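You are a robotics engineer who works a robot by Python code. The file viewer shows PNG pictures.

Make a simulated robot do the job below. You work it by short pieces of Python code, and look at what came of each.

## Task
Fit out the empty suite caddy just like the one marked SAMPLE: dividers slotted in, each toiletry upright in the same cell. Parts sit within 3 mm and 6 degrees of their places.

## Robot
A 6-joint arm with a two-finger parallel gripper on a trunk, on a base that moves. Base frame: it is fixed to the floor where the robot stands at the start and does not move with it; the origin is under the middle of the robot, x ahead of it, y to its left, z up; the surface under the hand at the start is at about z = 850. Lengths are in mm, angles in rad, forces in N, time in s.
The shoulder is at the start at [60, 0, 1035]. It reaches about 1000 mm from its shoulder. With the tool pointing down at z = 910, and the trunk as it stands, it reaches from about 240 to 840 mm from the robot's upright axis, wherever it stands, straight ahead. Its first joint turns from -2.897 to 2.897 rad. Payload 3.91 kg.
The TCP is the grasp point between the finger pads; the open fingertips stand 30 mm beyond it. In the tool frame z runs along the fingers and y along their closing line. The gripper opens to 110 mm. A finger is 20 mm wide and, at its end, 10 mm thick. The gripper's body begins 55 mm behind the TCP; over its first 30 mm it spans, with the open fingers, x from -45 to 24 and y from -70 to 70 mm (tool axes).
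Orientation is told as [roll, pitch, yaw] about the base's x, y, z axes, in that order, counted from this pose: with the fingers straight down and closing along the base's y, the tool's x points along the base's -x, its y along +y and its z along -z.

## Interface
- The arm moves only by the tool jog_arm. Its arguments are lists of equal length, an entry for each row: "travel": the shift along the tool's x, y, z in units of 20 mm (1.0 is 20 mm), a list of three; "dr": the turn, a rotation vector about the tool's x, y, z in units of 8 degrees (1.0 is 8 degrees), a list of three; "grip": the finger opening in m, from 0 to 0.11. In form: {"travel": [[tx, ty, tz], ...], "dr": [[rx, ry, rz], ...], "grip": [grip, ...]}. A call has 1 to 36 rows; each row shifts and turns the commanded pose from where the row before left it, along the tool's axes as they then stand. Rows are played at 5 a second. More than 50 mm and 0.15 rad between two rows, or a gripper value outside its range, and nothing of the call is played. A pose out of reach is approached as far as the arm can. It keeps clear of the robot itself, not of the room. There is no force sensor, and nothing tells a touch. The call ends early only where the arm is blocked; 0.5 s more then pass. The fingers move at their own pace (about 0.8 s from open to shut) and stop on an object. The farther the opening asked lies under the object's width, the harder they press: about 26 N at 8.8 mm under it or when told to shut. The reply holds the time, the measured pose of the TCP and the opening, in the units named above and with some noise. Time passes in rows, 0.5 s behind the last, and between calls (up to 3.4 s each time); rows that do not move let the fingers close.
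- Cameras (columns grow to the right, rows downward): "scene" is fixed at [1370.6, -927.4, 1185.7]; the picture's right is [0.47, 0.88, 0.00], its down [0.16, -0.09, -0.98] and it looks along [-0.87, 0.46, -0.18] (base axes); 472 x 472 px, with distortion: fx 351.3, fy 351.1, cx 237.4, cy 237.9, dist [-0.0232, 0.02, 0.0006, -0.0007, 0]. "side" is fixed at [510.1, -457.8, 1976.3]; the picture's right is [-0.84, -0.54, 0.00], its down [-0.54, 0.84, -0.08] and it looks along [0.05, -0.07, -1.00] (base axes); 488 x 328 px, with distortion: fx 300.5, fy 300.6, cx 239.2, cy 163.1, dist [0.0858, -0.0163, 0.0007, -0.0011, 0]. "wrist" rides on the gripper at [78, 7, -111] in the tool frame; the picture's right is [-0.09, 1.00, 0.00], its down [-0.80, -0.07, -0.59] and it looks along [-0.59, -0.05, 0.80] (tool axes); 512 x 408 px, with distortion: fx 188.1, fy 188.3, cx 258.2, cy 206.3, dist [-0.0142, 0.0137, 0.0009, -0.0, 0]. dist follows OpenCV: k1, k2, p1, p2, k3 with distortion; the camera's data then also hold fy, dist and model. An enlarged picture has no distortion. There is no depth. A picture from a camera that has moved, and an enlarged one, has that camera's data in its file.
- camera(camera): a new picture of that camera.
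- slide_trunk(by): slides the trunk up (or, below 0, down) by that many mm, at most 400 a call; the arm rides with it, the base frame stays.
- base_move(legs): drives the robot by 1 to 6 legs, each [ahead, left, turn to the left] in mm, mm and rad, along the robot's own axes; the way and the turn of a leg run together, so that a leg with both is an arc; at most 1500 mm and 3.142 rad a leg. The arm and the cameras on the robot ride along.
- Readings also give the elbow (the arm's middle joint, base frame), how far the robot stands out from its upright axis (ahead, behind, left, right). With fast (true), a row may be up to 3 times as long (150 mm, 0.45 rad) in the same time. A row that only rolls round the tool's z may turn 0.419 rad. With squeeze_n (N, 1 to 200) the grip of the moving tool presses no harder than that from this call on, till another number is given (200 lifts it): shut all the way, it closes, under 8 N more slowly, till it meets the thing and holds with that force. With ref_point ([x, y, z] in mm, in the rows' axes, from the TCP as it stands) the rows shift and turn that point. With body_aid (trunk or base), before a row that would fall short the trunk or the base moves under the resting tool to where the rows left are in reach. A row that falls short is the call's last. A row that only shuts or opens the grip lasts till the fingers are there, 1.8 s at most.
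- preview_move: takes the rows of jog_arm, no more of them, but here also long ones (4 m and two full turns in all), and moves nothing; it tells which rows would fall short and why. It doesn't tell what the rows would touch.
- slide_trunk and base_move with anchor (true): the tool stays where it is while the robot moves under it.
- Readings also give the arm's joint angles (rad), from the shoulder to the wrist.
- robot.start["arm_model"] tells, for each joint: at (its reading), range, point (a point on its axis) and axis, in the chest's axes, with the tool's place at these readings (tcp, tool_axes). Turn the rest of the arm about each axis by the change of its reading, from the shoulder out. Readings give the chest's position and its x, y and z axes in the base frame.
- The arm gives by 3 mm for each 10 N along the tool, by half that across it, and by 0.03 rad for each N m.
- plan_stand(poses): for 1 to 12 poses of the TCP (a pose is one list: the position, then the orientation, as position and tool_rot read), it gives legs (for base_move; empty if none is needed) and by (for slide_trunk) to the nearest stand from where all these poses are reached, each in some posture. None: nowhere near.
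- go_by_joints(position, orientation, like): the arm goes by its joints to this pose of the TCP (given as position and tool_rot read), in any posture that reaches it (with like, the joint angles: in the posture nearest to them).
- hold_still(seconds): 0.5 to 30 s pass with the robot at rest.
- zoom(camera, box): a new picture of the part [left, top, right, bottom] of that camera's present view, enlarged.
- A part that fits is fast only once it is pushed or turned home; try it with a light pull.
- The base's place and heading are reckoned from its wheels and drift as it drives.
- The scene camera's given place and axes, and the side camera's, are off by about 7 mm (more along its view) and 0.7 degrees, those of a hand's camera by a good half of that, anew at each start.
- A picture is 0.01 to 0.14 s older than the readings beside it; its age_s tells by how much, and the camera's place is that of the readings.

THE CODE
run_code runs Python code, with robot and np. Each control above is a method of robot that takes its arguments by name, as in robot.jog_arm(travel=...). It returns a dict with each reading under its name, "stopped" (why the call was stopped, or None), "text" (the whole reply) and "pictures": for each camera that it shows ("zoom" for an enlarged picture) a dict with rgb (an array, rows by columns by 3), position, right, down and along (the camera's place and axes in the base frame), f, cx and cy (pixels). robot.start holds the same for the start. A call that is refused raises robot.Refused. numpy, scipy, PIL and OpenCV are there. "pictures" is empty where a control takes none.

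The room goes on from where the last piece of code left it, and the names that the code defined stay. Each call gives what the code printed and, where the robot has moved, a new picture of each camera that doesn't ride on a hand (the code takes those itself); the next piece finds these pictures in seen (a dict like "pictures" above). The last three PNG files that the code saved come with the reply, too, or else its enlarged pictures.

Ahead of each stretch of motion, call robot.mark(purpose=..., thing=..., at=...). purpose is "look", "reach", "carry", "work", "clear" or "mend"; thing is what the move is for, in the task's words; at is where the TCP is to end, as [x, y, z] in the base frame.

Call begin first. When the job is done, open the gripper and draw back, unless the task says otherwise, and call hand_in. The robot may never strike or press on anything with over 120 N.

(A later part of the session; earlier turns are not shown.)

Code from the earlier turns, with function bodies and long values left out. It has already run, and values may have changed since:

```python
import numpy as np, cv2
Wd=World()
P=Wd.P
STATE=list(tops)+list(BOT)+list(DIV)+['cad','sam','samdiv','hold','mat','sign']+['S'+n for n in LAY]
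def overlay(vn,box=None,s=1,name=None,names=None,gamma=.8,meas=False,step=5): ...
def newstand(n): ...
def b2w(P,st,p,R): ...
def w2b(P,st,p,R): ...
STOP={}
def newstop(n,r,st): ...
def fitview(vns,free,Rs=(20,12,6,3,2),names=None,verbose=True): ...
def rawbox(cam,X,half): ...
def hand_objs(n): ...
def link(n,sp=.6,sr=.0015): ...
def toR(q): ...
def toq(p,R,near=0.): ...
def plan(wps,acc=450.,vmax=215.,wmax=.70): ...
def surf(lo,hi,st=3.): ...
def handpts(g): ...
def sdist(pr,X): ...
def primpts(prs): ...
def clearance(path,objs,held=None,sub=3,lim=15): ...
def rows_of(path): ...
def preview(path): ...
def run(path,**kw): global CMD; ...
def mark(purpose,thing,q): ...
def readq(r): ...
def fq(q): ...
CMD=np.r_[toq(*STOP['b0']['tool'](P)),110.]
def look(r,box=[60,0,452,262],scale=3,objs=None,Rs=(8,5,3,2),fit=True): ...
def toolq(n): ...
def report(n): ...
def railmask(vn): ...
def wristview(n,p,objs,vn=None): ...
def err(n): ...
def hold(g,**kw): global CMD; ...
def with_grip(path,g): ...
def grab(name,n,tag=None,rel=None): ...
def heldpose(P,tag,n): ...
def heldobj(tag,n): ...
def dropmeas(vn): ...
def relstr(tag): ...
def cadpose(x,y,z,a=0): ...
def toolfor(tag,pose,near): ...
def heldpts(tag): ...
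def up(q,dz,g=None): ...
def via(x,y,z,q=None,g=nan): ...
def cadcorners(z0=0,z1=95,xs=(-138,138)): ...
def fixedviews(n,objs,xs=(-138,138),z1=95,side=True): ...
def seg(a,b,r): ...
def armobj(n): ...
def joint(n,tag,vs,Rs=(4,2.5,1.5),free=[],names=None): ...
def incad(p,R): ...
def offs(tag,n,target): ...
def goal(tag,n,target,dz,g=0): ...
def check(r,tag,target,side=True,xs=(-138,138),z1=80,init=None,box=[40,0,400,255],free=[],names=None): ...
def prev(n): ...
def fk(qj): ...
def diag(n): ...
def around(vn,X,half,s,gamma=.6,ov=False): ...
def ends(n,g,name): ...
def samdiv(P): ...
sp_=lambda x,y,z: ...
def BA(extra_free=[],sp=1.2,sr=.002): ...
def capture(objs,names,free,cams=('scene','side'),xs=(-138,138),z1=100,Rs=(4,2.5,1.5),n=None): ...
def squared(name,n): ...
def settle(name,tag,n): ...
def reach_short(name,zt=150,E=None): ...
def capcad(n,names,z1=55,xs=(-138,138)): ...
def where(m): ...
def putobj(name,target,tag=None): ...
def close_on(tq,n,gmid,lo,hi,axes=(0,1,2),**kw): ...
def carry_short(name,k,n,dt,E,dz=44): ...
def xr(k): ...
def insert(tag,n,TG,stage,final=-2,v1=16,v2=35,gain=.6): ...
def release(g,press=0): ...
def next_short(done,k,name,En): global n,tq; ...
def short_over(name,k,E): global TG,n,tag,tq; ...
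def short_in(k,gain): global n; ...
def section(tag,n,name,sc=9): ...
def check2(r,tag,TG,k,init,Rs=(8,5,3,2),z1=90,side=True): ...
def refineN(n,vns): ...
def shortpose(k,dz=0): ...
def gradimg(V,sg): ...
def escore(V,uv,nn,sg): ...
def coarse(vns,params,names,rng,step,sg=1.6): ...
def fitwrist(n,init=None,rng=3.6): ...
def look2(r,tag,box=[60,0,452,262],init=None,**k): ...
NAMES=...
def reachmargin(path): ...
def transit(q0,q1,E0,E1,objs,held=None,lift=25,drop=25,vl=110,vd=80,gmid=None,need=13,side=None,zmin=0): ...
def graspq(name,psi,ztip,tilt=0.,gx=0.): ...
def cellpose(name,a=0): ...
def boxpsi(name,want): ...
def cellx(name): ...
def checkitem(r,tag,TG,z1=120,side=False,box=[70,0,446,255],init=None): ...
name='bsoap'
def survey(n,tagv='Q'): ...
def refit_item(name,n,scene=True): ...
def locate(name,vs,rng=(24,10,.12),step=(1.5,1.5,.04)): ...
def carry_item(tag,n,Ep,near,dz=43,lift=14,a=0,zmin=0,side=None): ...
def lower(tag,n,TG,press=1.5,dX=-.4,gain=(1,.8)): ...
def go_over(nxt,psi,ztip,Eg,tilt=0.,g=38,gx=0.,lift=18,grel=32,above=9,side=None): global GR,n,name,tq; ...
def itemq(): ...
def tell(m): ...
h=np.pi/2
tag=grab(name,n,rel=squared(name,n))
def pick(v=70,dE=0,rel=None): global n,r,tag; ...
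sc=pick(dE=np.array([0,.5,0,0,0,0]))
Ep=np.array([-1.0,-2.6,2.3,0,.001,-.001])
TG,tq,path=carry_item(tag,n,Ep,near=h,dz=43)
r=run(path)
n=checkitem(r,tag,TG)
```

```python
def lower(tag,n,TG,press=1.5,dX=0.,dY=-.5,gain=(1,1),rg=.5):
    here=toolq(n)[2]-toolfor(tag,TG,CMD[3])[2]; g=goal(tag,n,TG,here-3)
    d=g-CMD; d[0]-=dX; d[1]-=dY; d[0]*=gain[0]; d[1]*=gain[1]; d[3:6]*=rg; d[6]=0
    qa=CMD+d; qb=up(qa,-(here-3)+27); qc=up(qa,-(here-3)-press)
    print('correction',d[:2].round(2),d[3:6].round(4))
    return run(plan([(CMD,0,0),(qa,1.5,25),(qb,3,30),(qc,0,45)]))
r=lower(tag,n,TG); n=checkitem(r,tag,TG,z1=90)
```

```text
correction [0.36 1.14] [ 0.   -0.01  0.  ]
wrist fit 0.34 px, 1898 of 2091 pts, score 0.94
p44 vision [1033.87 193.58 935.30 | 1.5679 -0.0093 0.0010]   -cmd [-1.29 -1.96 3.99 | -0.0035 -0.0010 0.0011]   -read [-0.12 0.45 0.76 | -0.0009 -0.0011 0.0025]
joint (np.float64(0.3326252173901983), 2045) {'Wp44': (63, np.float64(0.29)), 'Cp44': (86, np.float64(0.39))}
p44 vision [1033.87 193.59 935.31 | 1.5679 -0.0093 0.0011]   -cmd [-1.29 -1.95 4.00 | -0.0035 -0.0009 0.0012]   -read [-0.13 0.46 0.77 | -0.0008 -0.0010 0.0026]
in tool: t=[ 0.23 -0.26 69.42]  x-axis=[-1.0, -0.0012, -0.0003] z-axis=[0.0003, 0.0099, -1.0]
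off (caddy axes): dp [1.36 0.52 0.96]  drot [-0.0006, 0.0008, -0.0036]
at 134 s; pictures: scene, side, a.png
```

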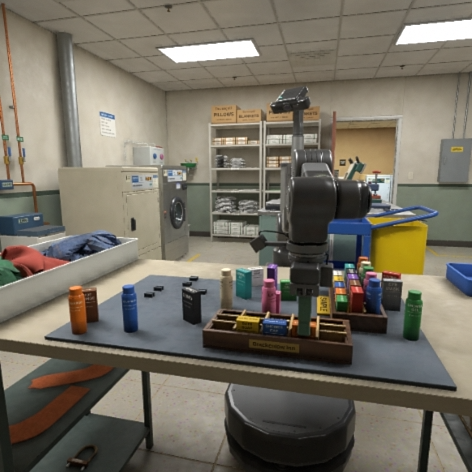

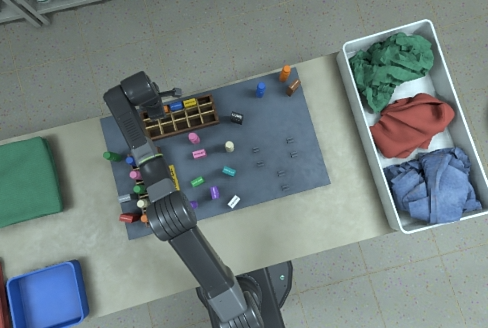

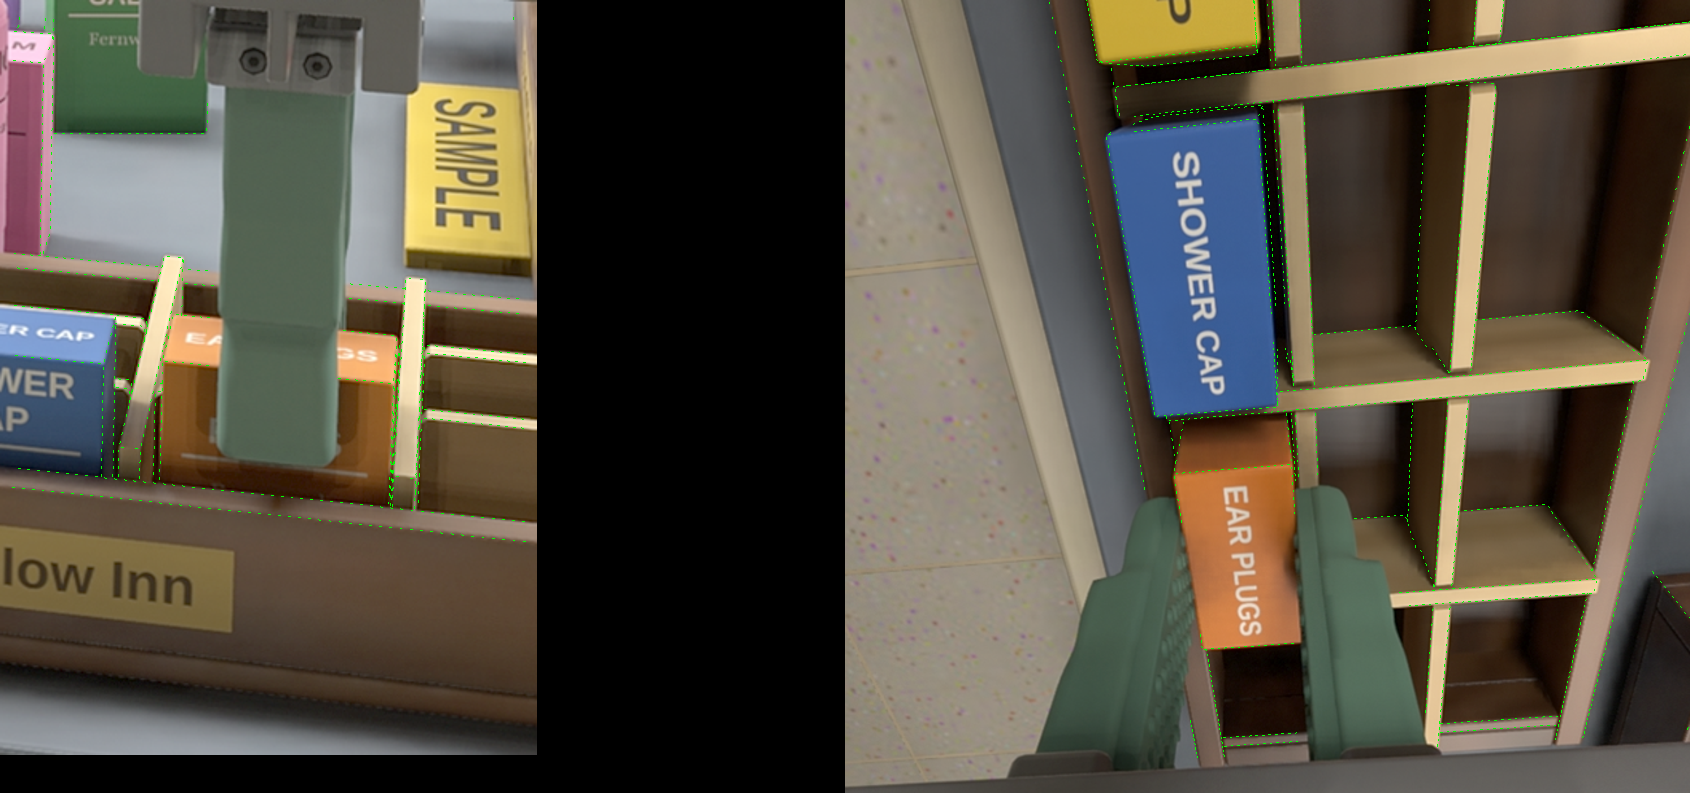

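```python
go_over('salts',102.6,40,np.array([-1.0,-2.6,1.0,0,-.002,0]))
```

```text
transit z 114 rows 12 reach margin 29.1 bad {} near {('hand', 'NL1'): 2.6, ('hand', 'Near'): 4.9, ('hand', 'cad'): 8.5, ('hand', 'Ns2'): 11.7, ('hand', 'salts'): 12.1}
wrist fit 0.29 px, 1216 of 1253 pts, score 0.90
p45 vision [752.54 138.53 949.96 | 1.7891 0.0004 -0.0027]   -cmd [-1.84 -1.39 3.23 | -0.0040 -0.0016 -0.0027]   -read [-0.06 0.64 0.89 | 0.0014 -0.0024 -0.0014]
salts score 0.95 (np.float64(0.1872471799225242), 247) shift [-0.02 -0.05  0.  ]
off target [-0.82 1.26 23.03 | -0.0049 0.0004 -0.0027]
(np.float64(0.27747994932082065), 1426)
ear     off its place [1.18 0.54 0.05] deg [ 0.67 -0.06  0.11]
at 137 s; pictures: scene, side, a.png, b.png
```

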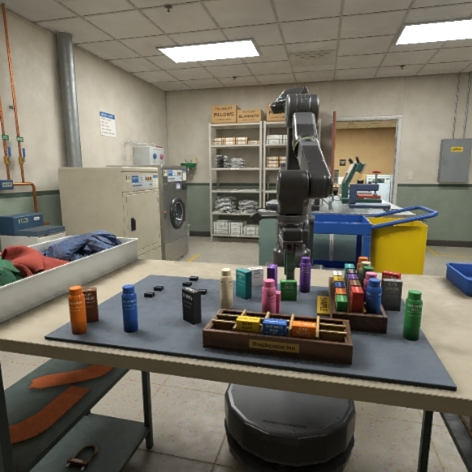

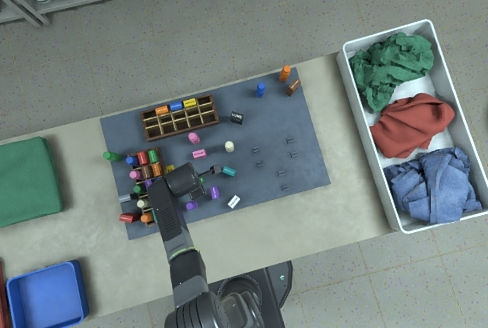

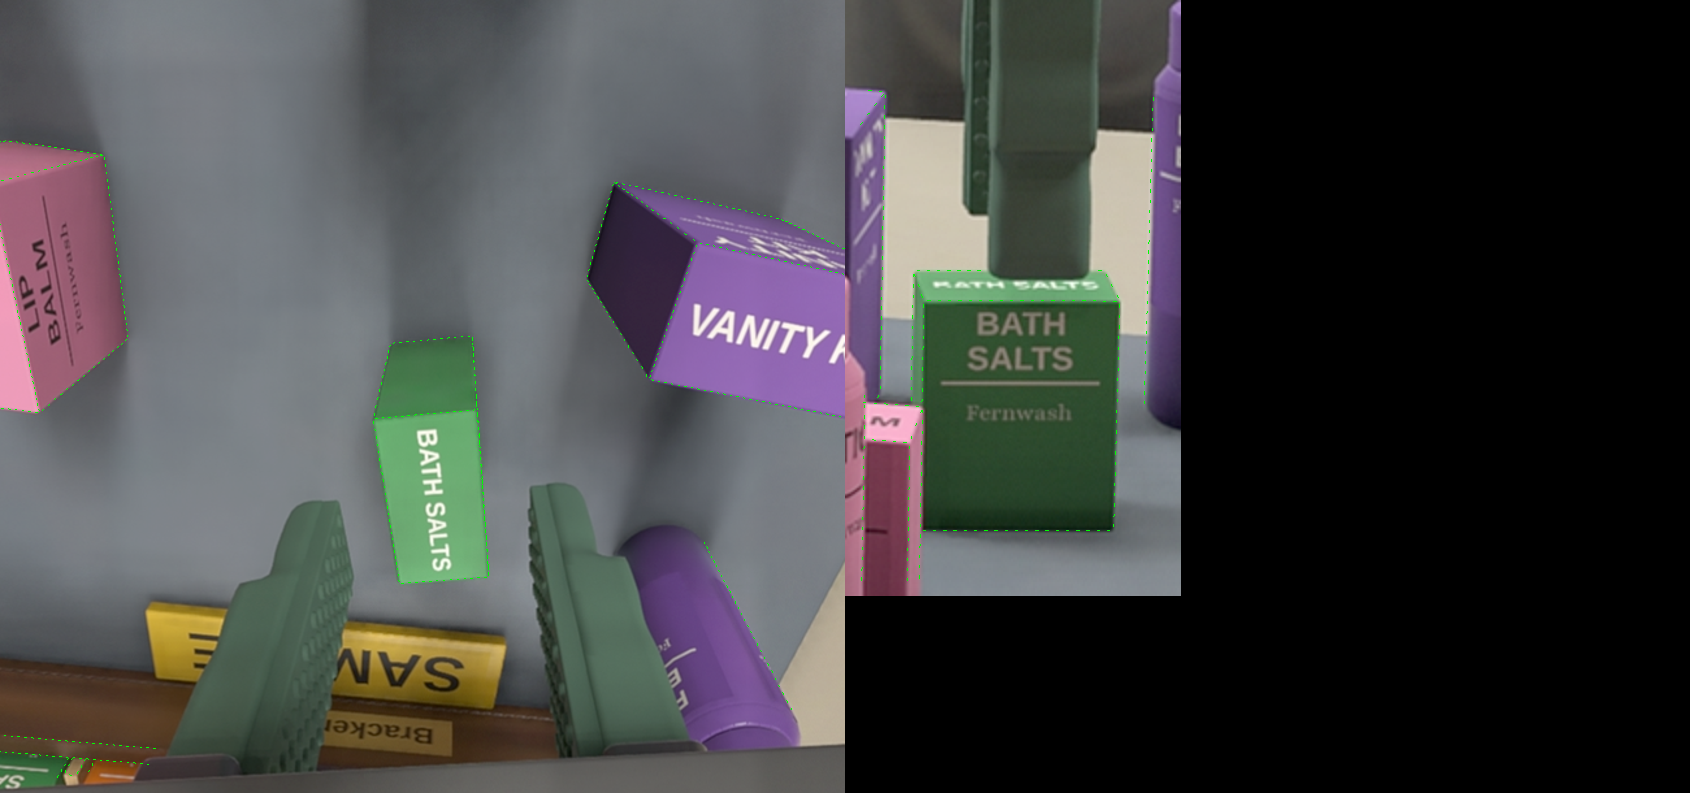

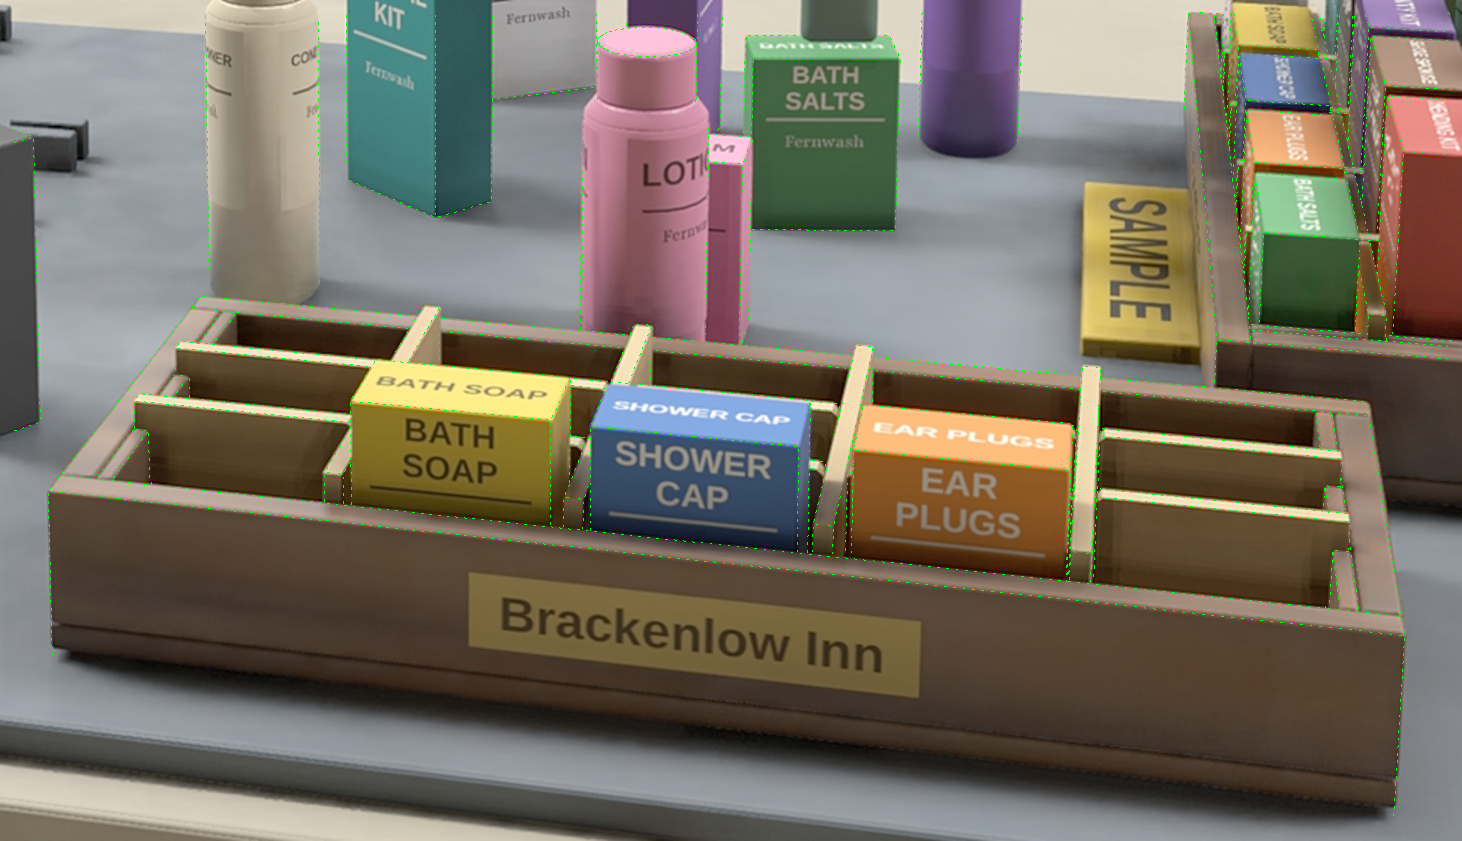

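```python
sc=pick(dE=np.array([0,0,-.5,0,0,0]))
assert 19.5<r['gripper_width']<22.5 and sc>.75
Ep=np.array([-1.2,-2.4,2.3,0,.001,-.002])
TG,tq,path=carry_item(tag,n,Ep,near=h,dz=43)
assert reachmargin(path)>5
mark('carry',NAMES[name],tq); r=run(path); n=checkitem(r,tag,TG)
```

```text
descent {('hand', 'salts'): (7.9, 1.3)}
grip 21.0
wrist fit 0.40 px, 814 of 870 pts, score 0.91
p46 vision [753.21 135.74 926.40 | 1.7980 -0.0031 -0.0026]   -cmd [-1.99 -2.93 2.21 | 0.0019 -0.0039 -0.0039]   -read [1.20 0.35 -1.07 | 0.0013 -0.0019 -0.0012]
held score 0.8447757195783627 [np.float64(-0.4), np.float64(-0.2), np.float64(0.4)]
transit z 147 rows 13 reach margin 13.7 bad {} near {('held', 'mat'): -0.4, ('held', 'Near'): 7.1, ('held', 'NL1'): 7.4, ('held', 'Ns2'): 7.5, ('held', 'cad'): 13.5}
place [1033.88 240.48 934.80 | 1.5705 0.0000 -0.0026]
wrist fit 0.33 px, 1878 of 1987 pts, score 0.94
p47 vision [1035.92 240.18 978.67 | 1.5705 0.0009 -0.0043]   -cmd [0.84 -2.70 3.17 | 0.0000 0.0019 -0.0037]   -read [1.37 0.43 -0.07 | 0.0017 0.0001 -0.0018]
joint (np.float64(0.3369029210121389), 2127) {'Wp47': (90, np.float64(0.41)), 'Cp47': (162, np.float64(0.44))}
p47 vision [1035.93 240.18 978.66 | 1.5705 0.0008 -0.0042]   -cmd [0.85 -2.70 3.16 | 0.0000 0.0018 -0.0037]   -read [1.38 0.43 -0.09 | 0.0017 0.0000 -0.0017]
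in tool: t=[-1.21 -0.51 69.37]  x-axis=[-1.0, 0.0042, 0.0054] z-axis=[-0.0053, 0.0172, -0.9998]
off (caddy axes): dp [-0.65 -2.42 44.37]  drot [-0.018, 0.0011, 0.0042]
at 142 s; pictures: scene, side, c.png, a.png
```

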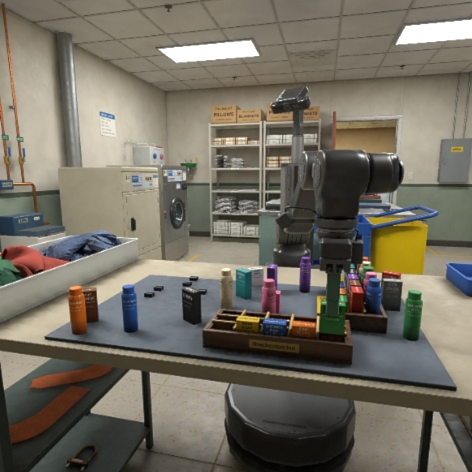

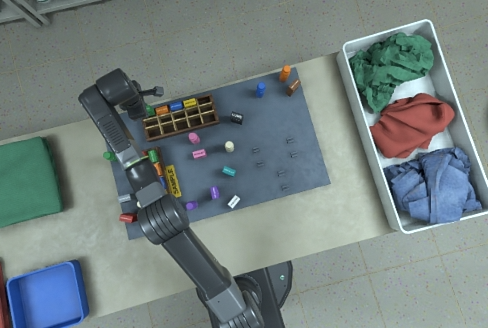

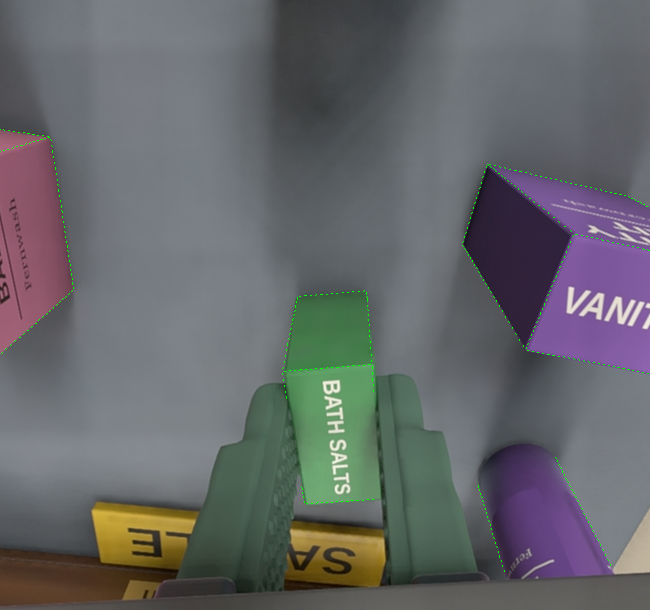

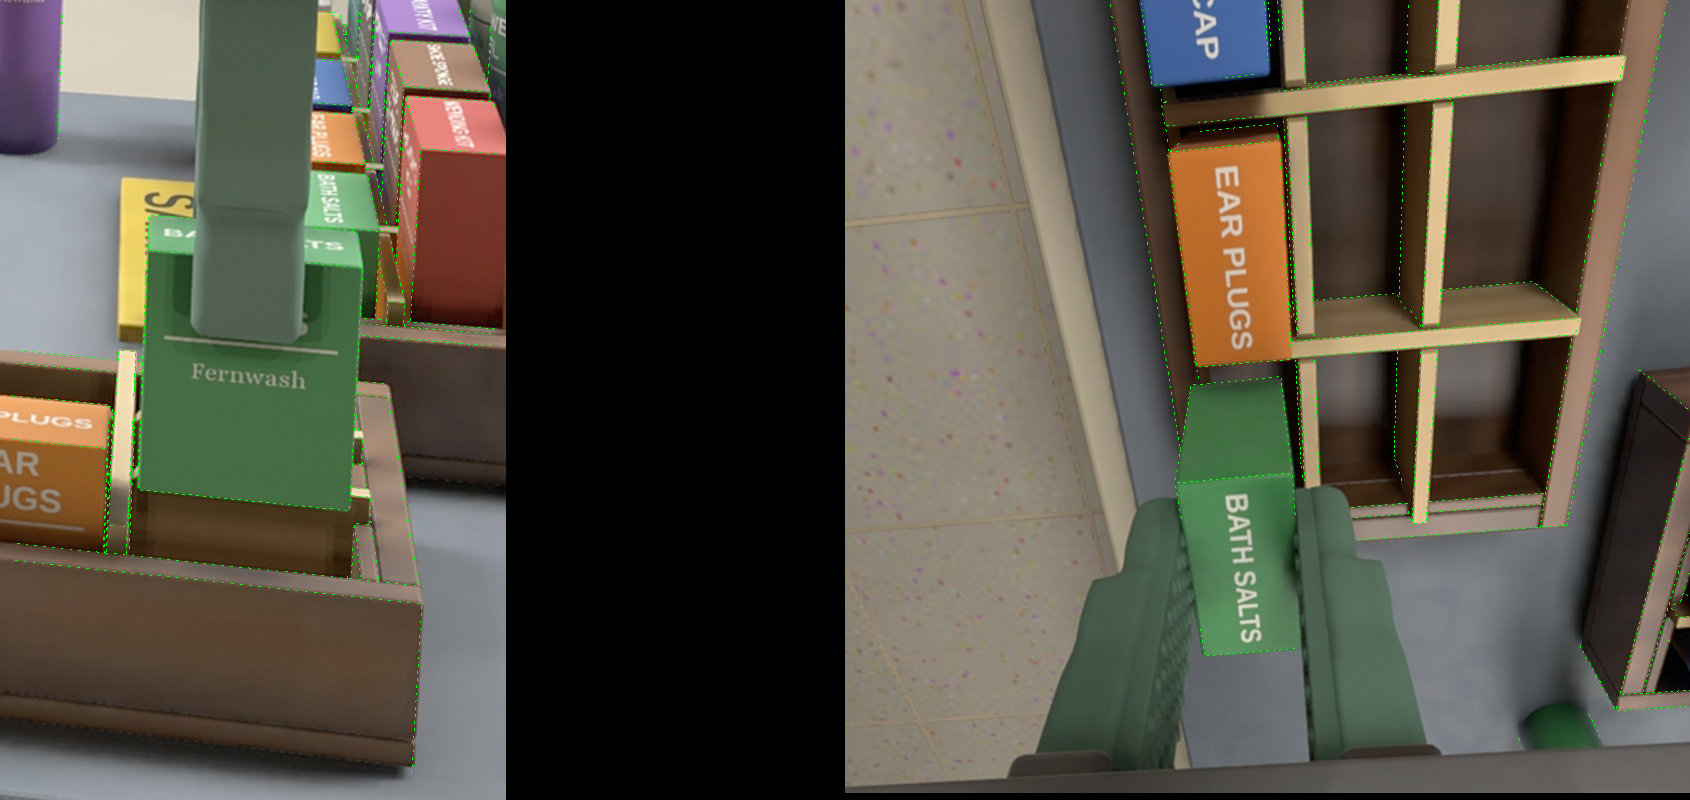

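```python
def lower(tag,n,TG,press=1.5,dX=0.,dY=0.,rg=.3,vin=30,part=None):
    q=toolq(n); here=q[2]-toolfor(tag,TG,CMD[3])[2]; g=goal(tag,n,TG,here-3)
    d=g-CMD; d[3:6]*=rg; d[6]=0
    o,Q=STOP[n]['tool'](P); t=Q.T@(heldpose(P,tag,n)[0]-o)
    d[:2]=(TG[0]-toR(q+d[:6])@t-q[:3])[:2]-[dX,dY]
    qa=CMD+d; qb=up(qa,-(here-3)+27); qc=up(qa,-(here-3)-press)
    print('correction',d[:3].round(2),d[3:6].round(4),'here',round(here,1))
    return run(plan([(CMD,0,0),(qa,1.5,25),(qb,3,vin),(qc,0,45)]))
print(TG[0],heldpose(P,tag,n)[0])
r=lower(tag,n,TG,dX=-1.0,dY=0.1); n=checkitem(r,tag,TG,z1=90)
```

```text
[1034.08  242.34  864.92] [1036.5   241.68  909.29]
correction [-1.04  0.53 -3.  ] [-0.   -0.01 -0.  ] here 44.4
wrist fit 0.29 px, 1747 of 1860 pts, score 0.94
p48 vision [1033.60 240.95 934.38 | 1.5699 -0.0060 -0.0055]   -cmd [-0.44 -2.45 4.75 | 0.0007 0.0004 -0.0046]   -read [0.37 -1.76 -0.49 | 0.0001 0.0023 -0.0020]
joint (np.float64(0.2883254712810483), 1891) {'Wp48': (59, np.float64(0.17)), 'Cp48': (88, np.float64(0.38))}
p48 vision [1033.60 240.95 934.36 | 1.5699 -0.0061 -0.0056]   -cmd [-0.44 -2.46 4.73 | 0.0007 0.0003 -0.0047]   -read [0.38 -1.76 -0.51 | 0.0001 0.0021 -0.0020]
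in tool: t=[-1.19  0.07 69.42]  x-axis=[-1.0, 0.0065, 0.0051] z-axis=[-0.0051, 0.0047, -1.0]
off (caddy axes): dp [0.19 0.97 0.03]  drot [0.0014, -0.0005, 0.006]
at 144 s; pictures: scene, side, a.png
```

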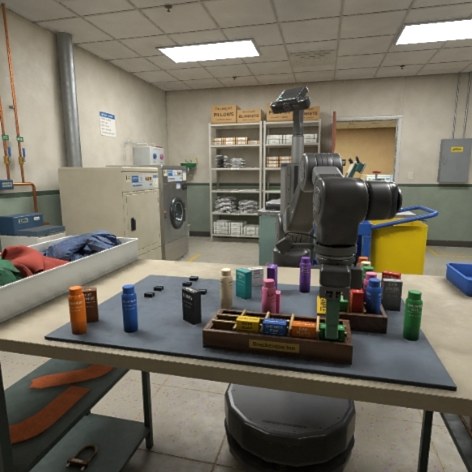

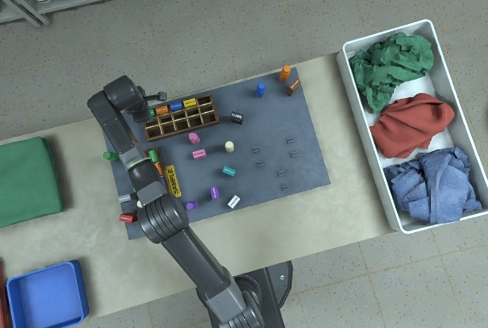

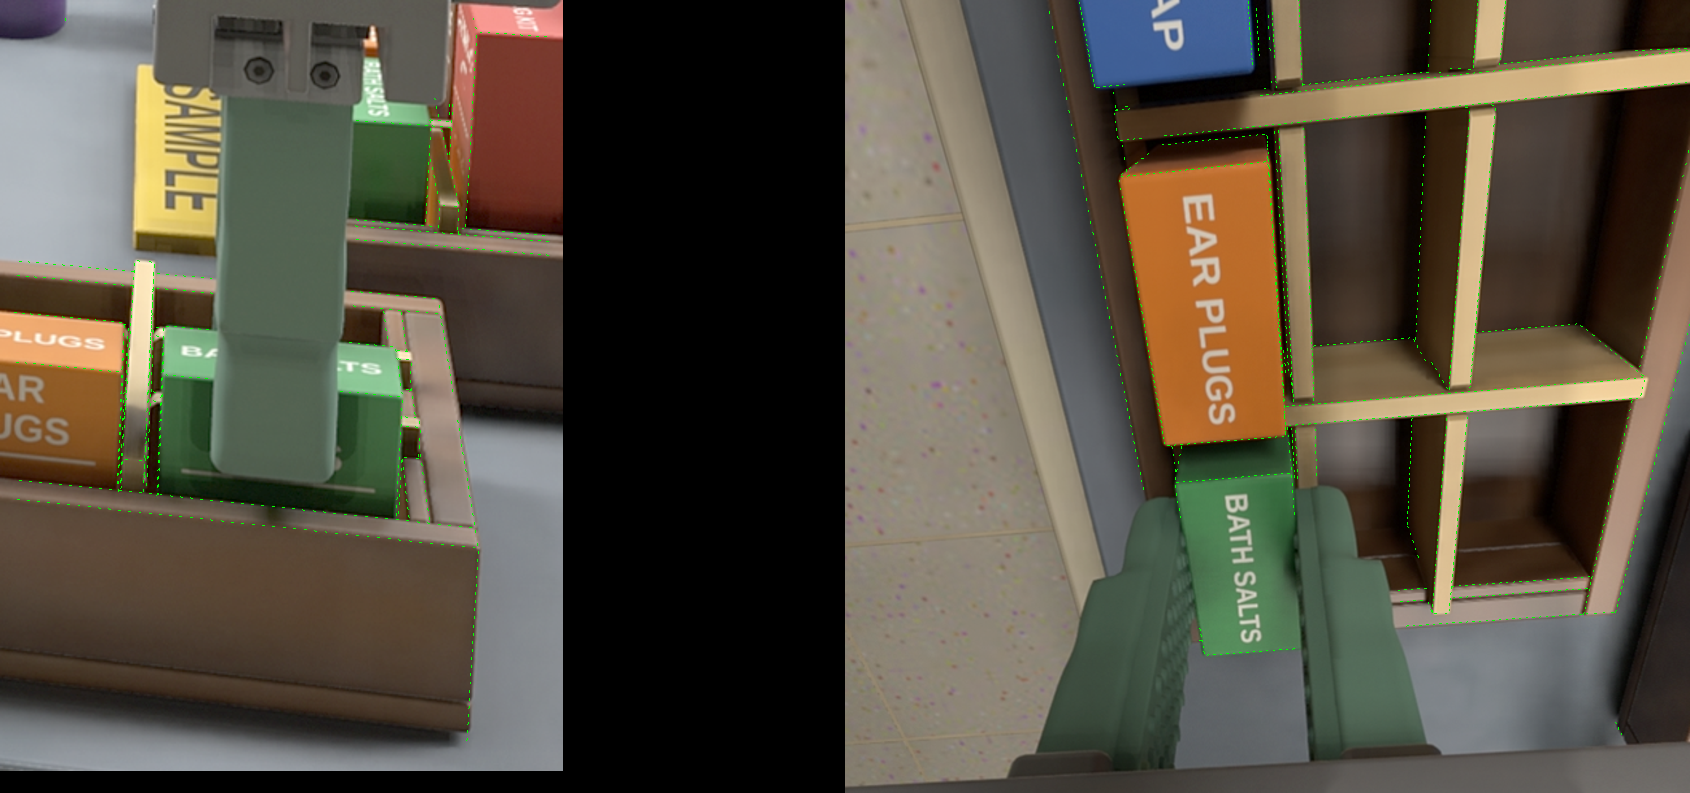

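```python
go_over('face',124.6,40,np.array([-1.6,-2.0,2.5,0,-.002,0]))
```

```text
transit z 120 rows 16 reach margin 21.6 bad {} near {('hand', 'NL1'): 0.8, ('hand', 'Nsalts'): 4.8, ('hand', 'cad'): 6.9, ('hand', 'Ns2'): 12.1, ('hand', 'face'): 12.1}
wrist fit 0.30 px, 566 of 575 pts, score 0.90
p49 vision [648.66 30.05 947.08 | 2.1731 0.0042 -0.0043]   -cmd [-3.95 -2.19 1.85 | -0.0006 0.0022 -0.0043]   -read [-1.79 0.00 -0.05 | 0.0013 0.0003 0.0027]
face score 0.96 (np.float64(0.2671015799495937), 215) shift [-0.09 -0.12 -0.01]
off target [-2.26 -0.06 20.15 | 0.0093 0.0042 -0.0043]
(np.float64(0.26776184225953054), 1409)
salts   off its place [0.03 0.83 0.08] deg [ 0.61 -0.02 -0.01]
at 149 s; pictures: scene, side, a.png, b.png
```

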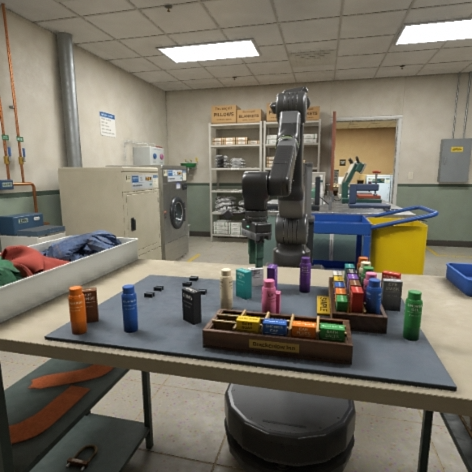

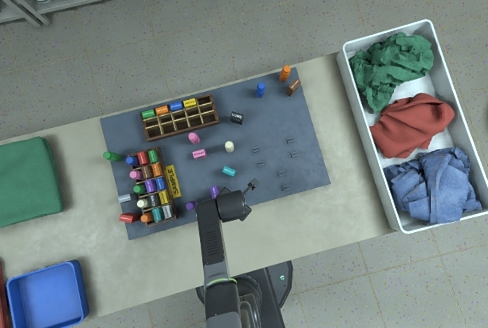

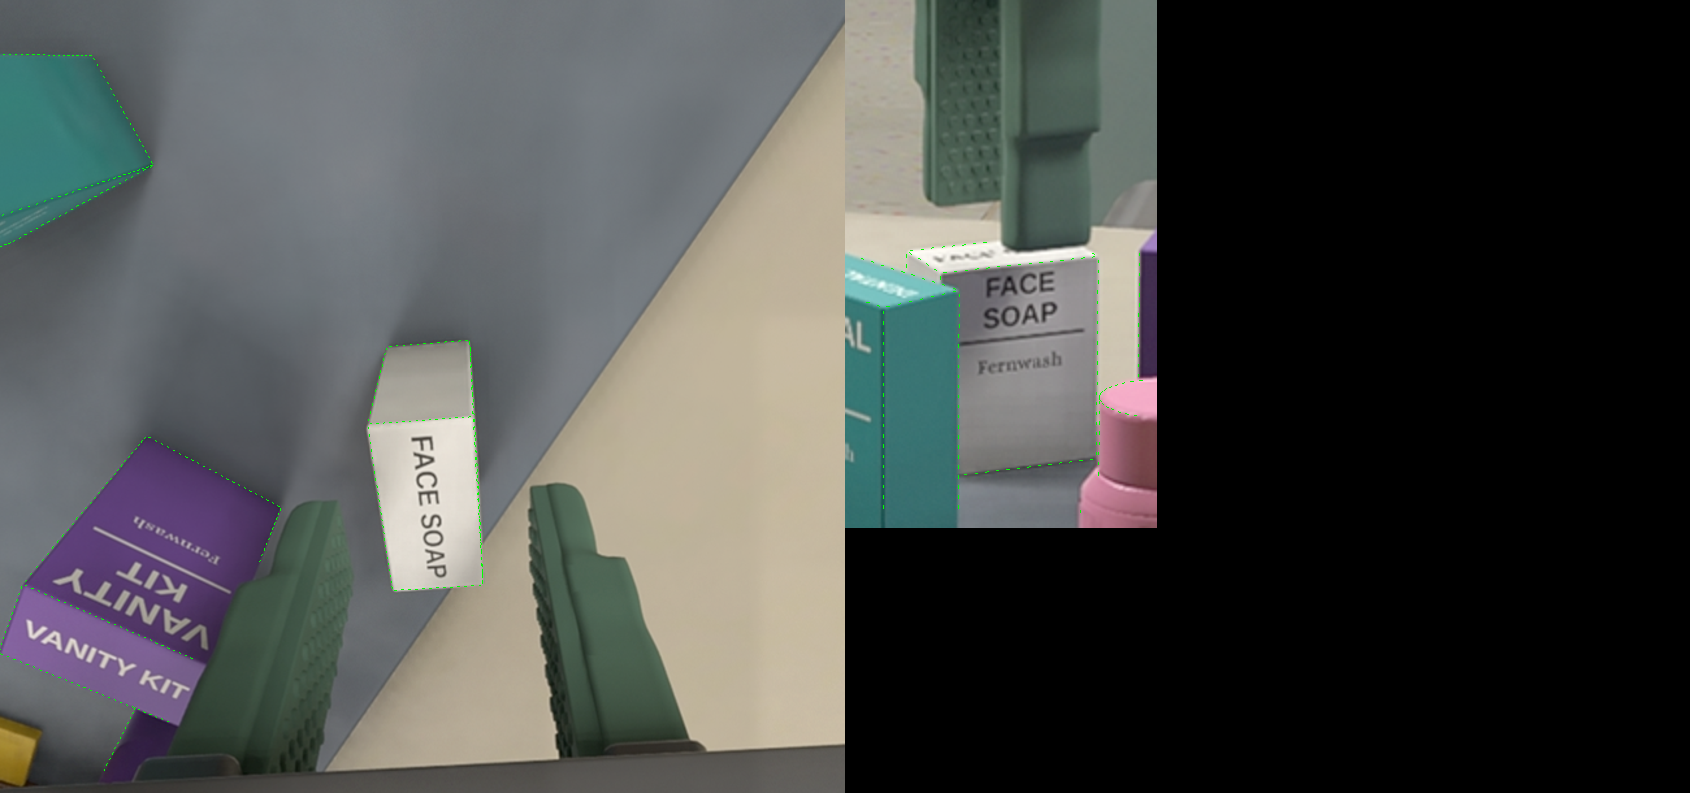

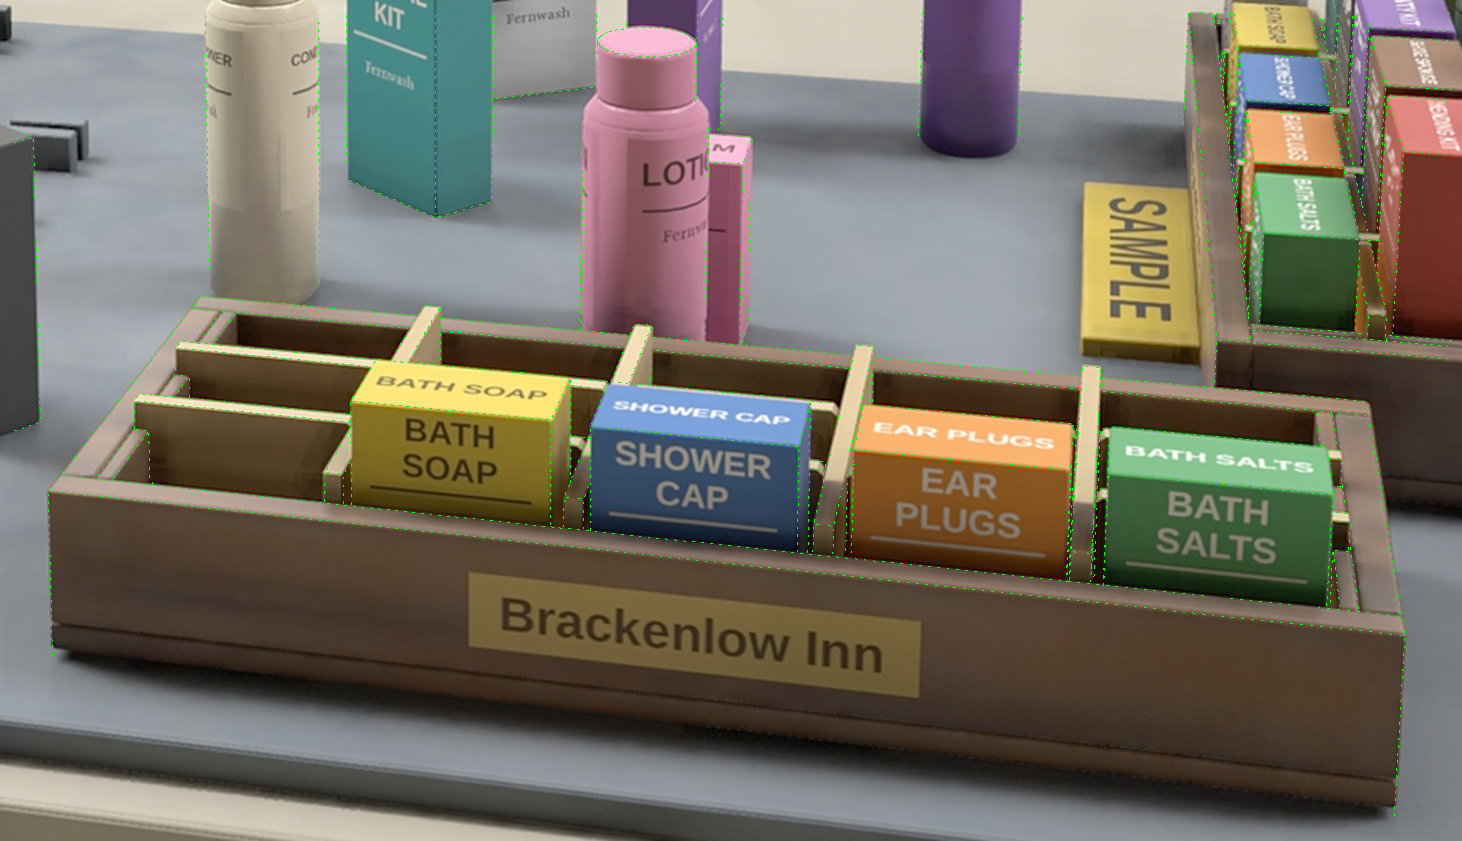

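```python
sc=pick(dE=np.array([.5,0,-.8,0,0,0]))
assert 19.5<r['gripper_width']<22.5 and sc>.75
Ep=np.array([-0.4,-2.5,2.5,0,.001,-.002])
TG,tq,path=carry_item(tag,n,Ep,near=h,dz=43)
assert reachmargin(path)>5
mark('carry',NAMES[name],tq); r=run(path); n=checkitem(r,tag,TG)
```

```text
descent {('hand', 'face'): (7.3, 1.3)}
grip 21.2
wrist fit 0.28 px, 421 of 428 pts, score 0.88
p50 vision [653.12 31.02 927.73 | 2.1642 -0.0004 0.0035]   -cmd [-1.25 -1.28 1.86 | 0.0001 0.0007 0.0013]   -read [0.41 0.33 0.59 | 0.0014 0.0007 0.0015]
held score 0.887382123647018 [np.float64(0.8), np.float64(0.6), np.float64(-2.0)]
transit z 177 rows 15 reach margin 21.7 bad {} near {('held', 'mat'): 2.0, ('held', 'Ns3'): 7.3, ('held', 'Nbsoap'): 7.4, ('held', 'NL1'): 7.4, ('held', 'cad'): 13.5}
place [1034.41 41.27 933.73 | 1.5706 -0.0000 0.0035]
wrist fit 0.32 px, 1101 of 1151 pts, score 0.94
p51 vision [1034.25 40.77 974.98 | 1.5715 -0.0043 0.0028]   -cmd [-0.56 -3.00 0.75 | 0.0009 -0.0033 -0.0027]   -read [0.20 -0.21 -1.15 | 0.0017 -0.0010 -0.0007]
joint (np.float64(0.30792910709470184), 1343) {'Wp51': (97, np.float64(0.18)), 'Cp51': (150, np.float64(0.31))}
p51 vision [1034.26 40.74 974.95 | 1.5713 -0.0045 0.0025]   -cmd [-0.55 -3.03 0.72 | 0.0007 -0.0035 -0.0029]   -read [0.21 -0.24 -1.18 | 0.0016 -0.0012 -0.0009]
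in tool: t=[-0.48  1.58 70.18]  x-axis=[-1.0, 0.0012, -0.0026] z-axis=[0.0025, -0.0319, -0.9995]
off (caddy axes): dp [ 0.09  1.44 39.85]  drot [0.0364, 0.0, 0.0019]
at 155 s; pictures: scene, side, c.png, a.png
```

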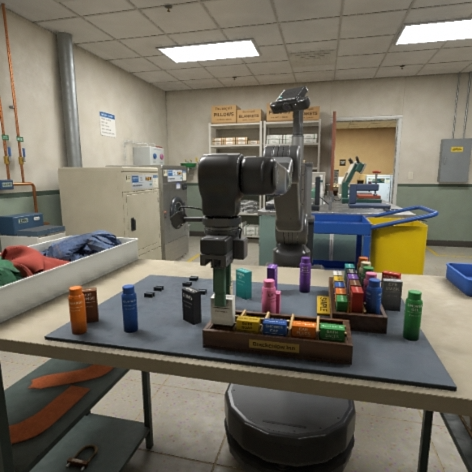

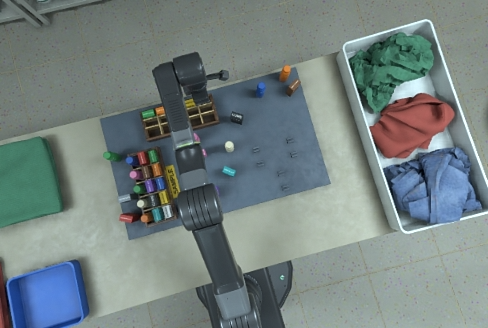

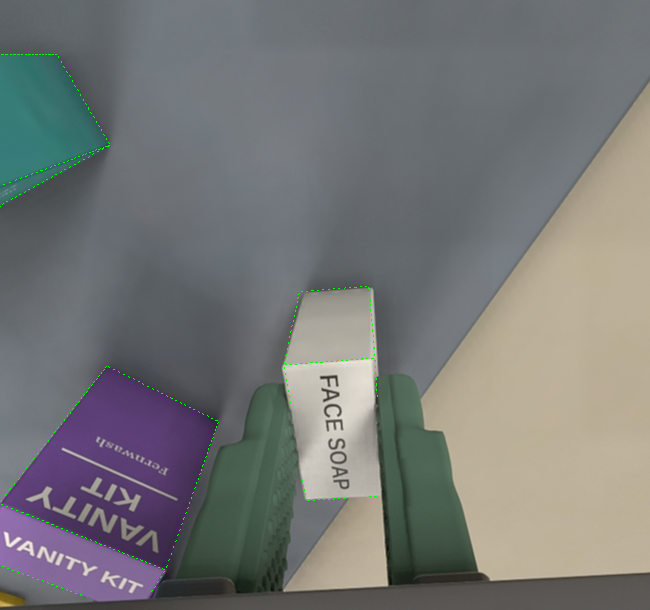

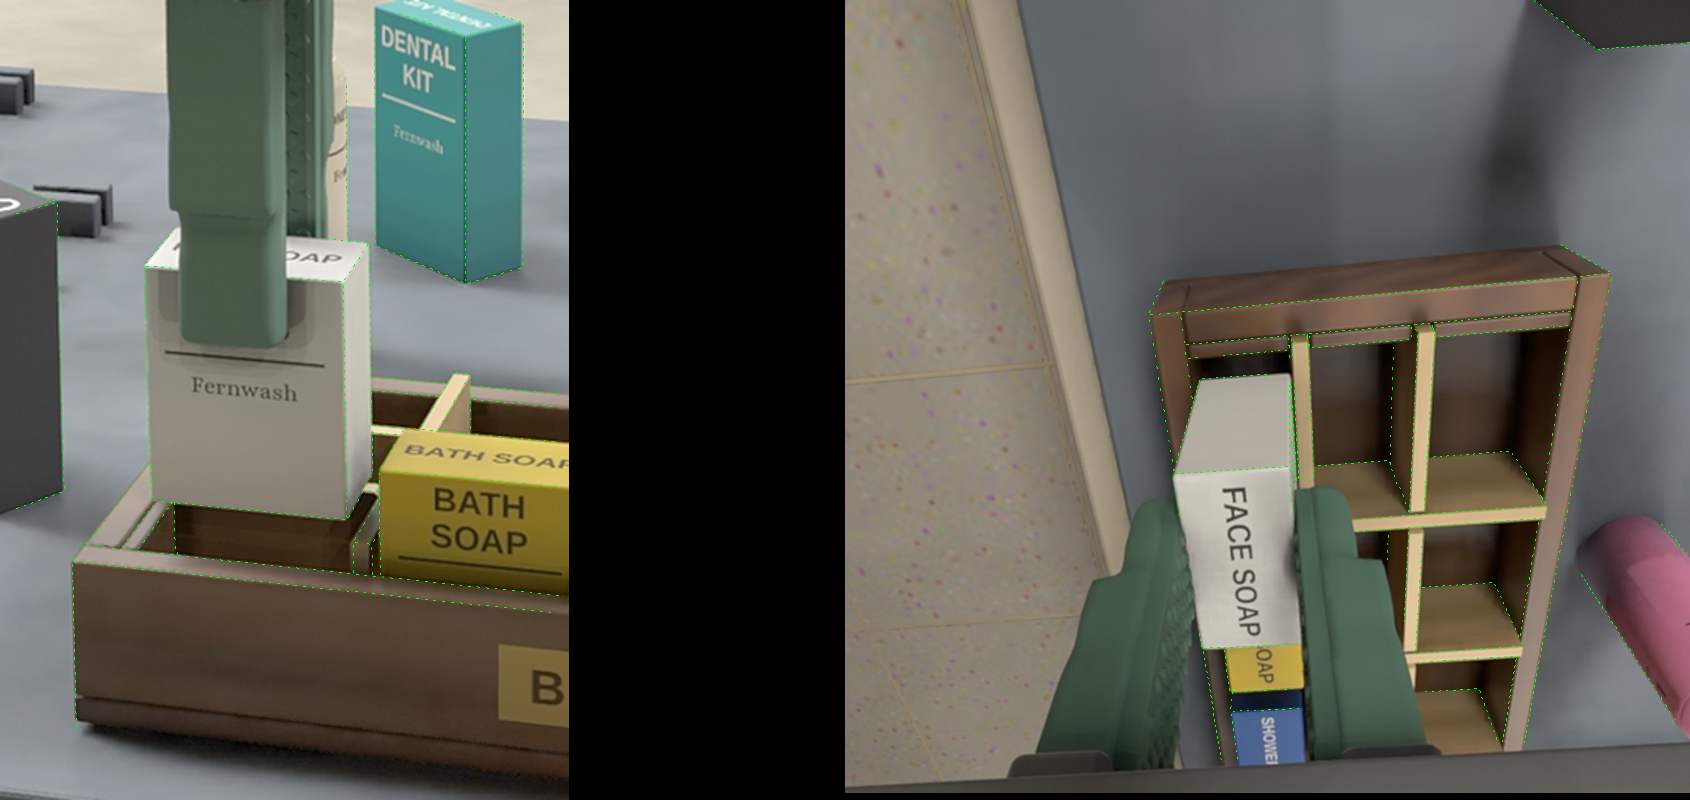

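```python
def lower(tag,n,TG,press=1.5,dX=0.,dY=0.,rg=.3,vin=30,first=3,zslow=27):
    q=toolq(n); o,Q=STOP[n]['tool'](P); pb=heldpose(P,tag,n)[0]; t=Q.T@(pb-o); here=pb[2]-TG[0][2]
    g=goal(tag,n,TG,here-first); d=g-CMD; d[3:6]*=rg; d[6]=0
    d[:3]=(TG[0]+[0,0,here-first]-toR(q+d[:6])@t-q[:3])-[dX,dY,0]
    qa=CMD+d; qb=up(qa,-(here-first)+zslow); qc=up(qa,-(here-first)-press)
    print('correction',d[:3].round(2),d[3:6].round(4).tolist(),'here',round(here,1))
    return run(plan([(CMD,0,0),(qa,1.5,25),(qb,3,vin),(qc,0,45)]))
r=lower(tag,n,TG,press=2.8,dX=-.3,dY=0.1,rg=.55,first=1.5); n=checkitem(r,tag,TG,z1=90)
```

```text
correction [ 0.33 -0.19 -1.48] [-0.0011, 0.02, -0.0] here 39.9
wrist fit 0.41 px, 909 of 978 pts, score 0.89
p52 vision [1033.86 40.55 935.20 | 1.5718 0.0156 0.0030]   -cmd [-1.28 -3.03 3.60 | 0.0023 -0.0034 -0.0025]   -read [1.11 0.17 -0.36 | 0.0040 -0.0031 0.0015]
joint (np.float64(0.3848353993484269), 1035) {'Wp52': (66, np.float64(0.17)), 'Cp52': (60, np.float64(0.17))}
p52 vision [1033.87 40.55 935.17 | 1.5718 0.0153 0.0030]   -cmd [-1.27 -3.03 3.56 | 0.0023 -0.0037 -0.0024]   -read [1.12 0.17 -0.40 | 0.0040 -0.0035 0.0016]
in tool: t=[-0.61  1.59 70.11]  x-axis=[-1.0, -0.0008, -0.0046] z-axis=[0.0046, -0.0315, -0.9995]
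off (caddy axes): dp [-0.    0.45  0.12]  drot [0.0162, -0.0016, 0.0004]
at 156 s; pictures: scene, side, a.png
```

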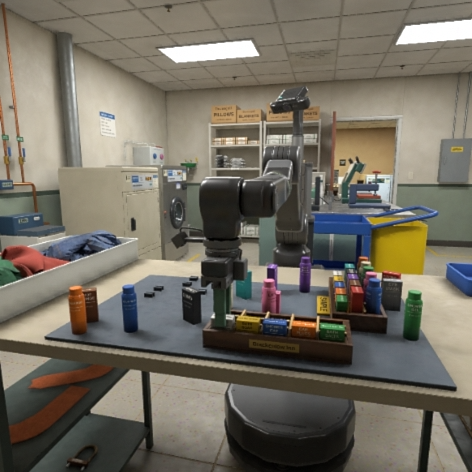

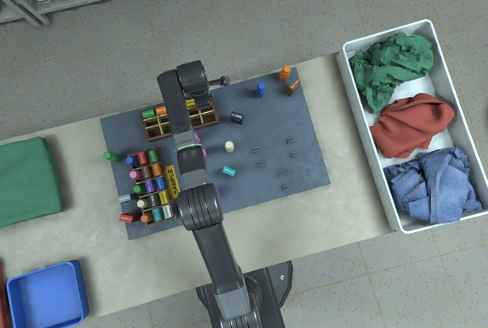

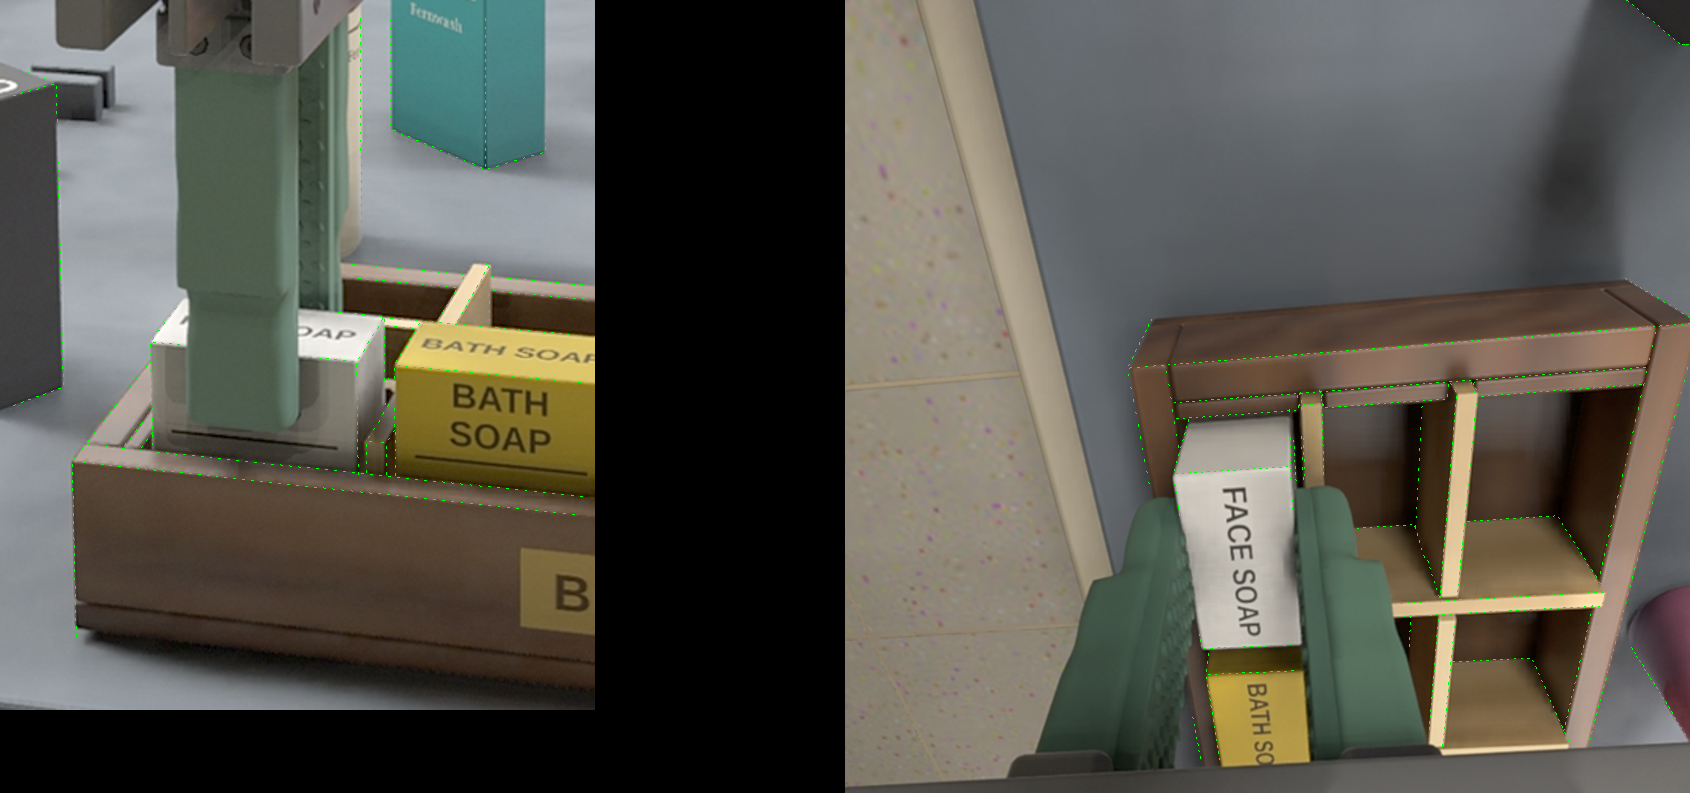

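```python
print([ (k,np.degrees(P[k+'.a']).round(1)) for k in ('comb','vanity','shoe','dental','mend')])
go_over('comb',57,56,np.array([-1.6,-3.0,1.0,0,-.002,0]))
```

```text
[('comb', np.float64(-122.9)), ('vanity', np.float64(176.9)), ('shoe', np.float64(-56.7)), ('dental', np.float64(-127.7)), ('mend', np.float64(-116.4))]
transit z 136 rows 9 reach margin 34.4 bad {} near {('hand', 'NL1'): 2.5, ('hand', 'Nface'): 4.8, ('hand', 'cad'): 9.2, ('hand', 'comb'): 12.2, ('hand', 'Ns3'): 13.8}
wrist fit 0.39 px, 670 of 705 pts, score 0.87
p53 vision [938.63 -60.96 969.15 | 0.9971 0.0023 -0.0036]   -cmd [-2.61 -4.41 0.22 | 0.0011 0.0003 -0.0036]   -read [0.61 -0.36 1.78 | 0.0023 -0.0011 -0.0007]
comb score 0.90 (np.float64(0.28047894755731706), 293) shift [-0.06 -0.01 -0.  ]
off target [-0.95 -1.40 26.22 | 0.0036 0.0023 -0.0036]
(np.float64(0.2633656872315958), 1101)
face    off its place [-0.28  1.1  -0.11] deg [ 0.71 -0.39 -0.76]
at 159 s; pictures: scene, side, a.png, b.png
```

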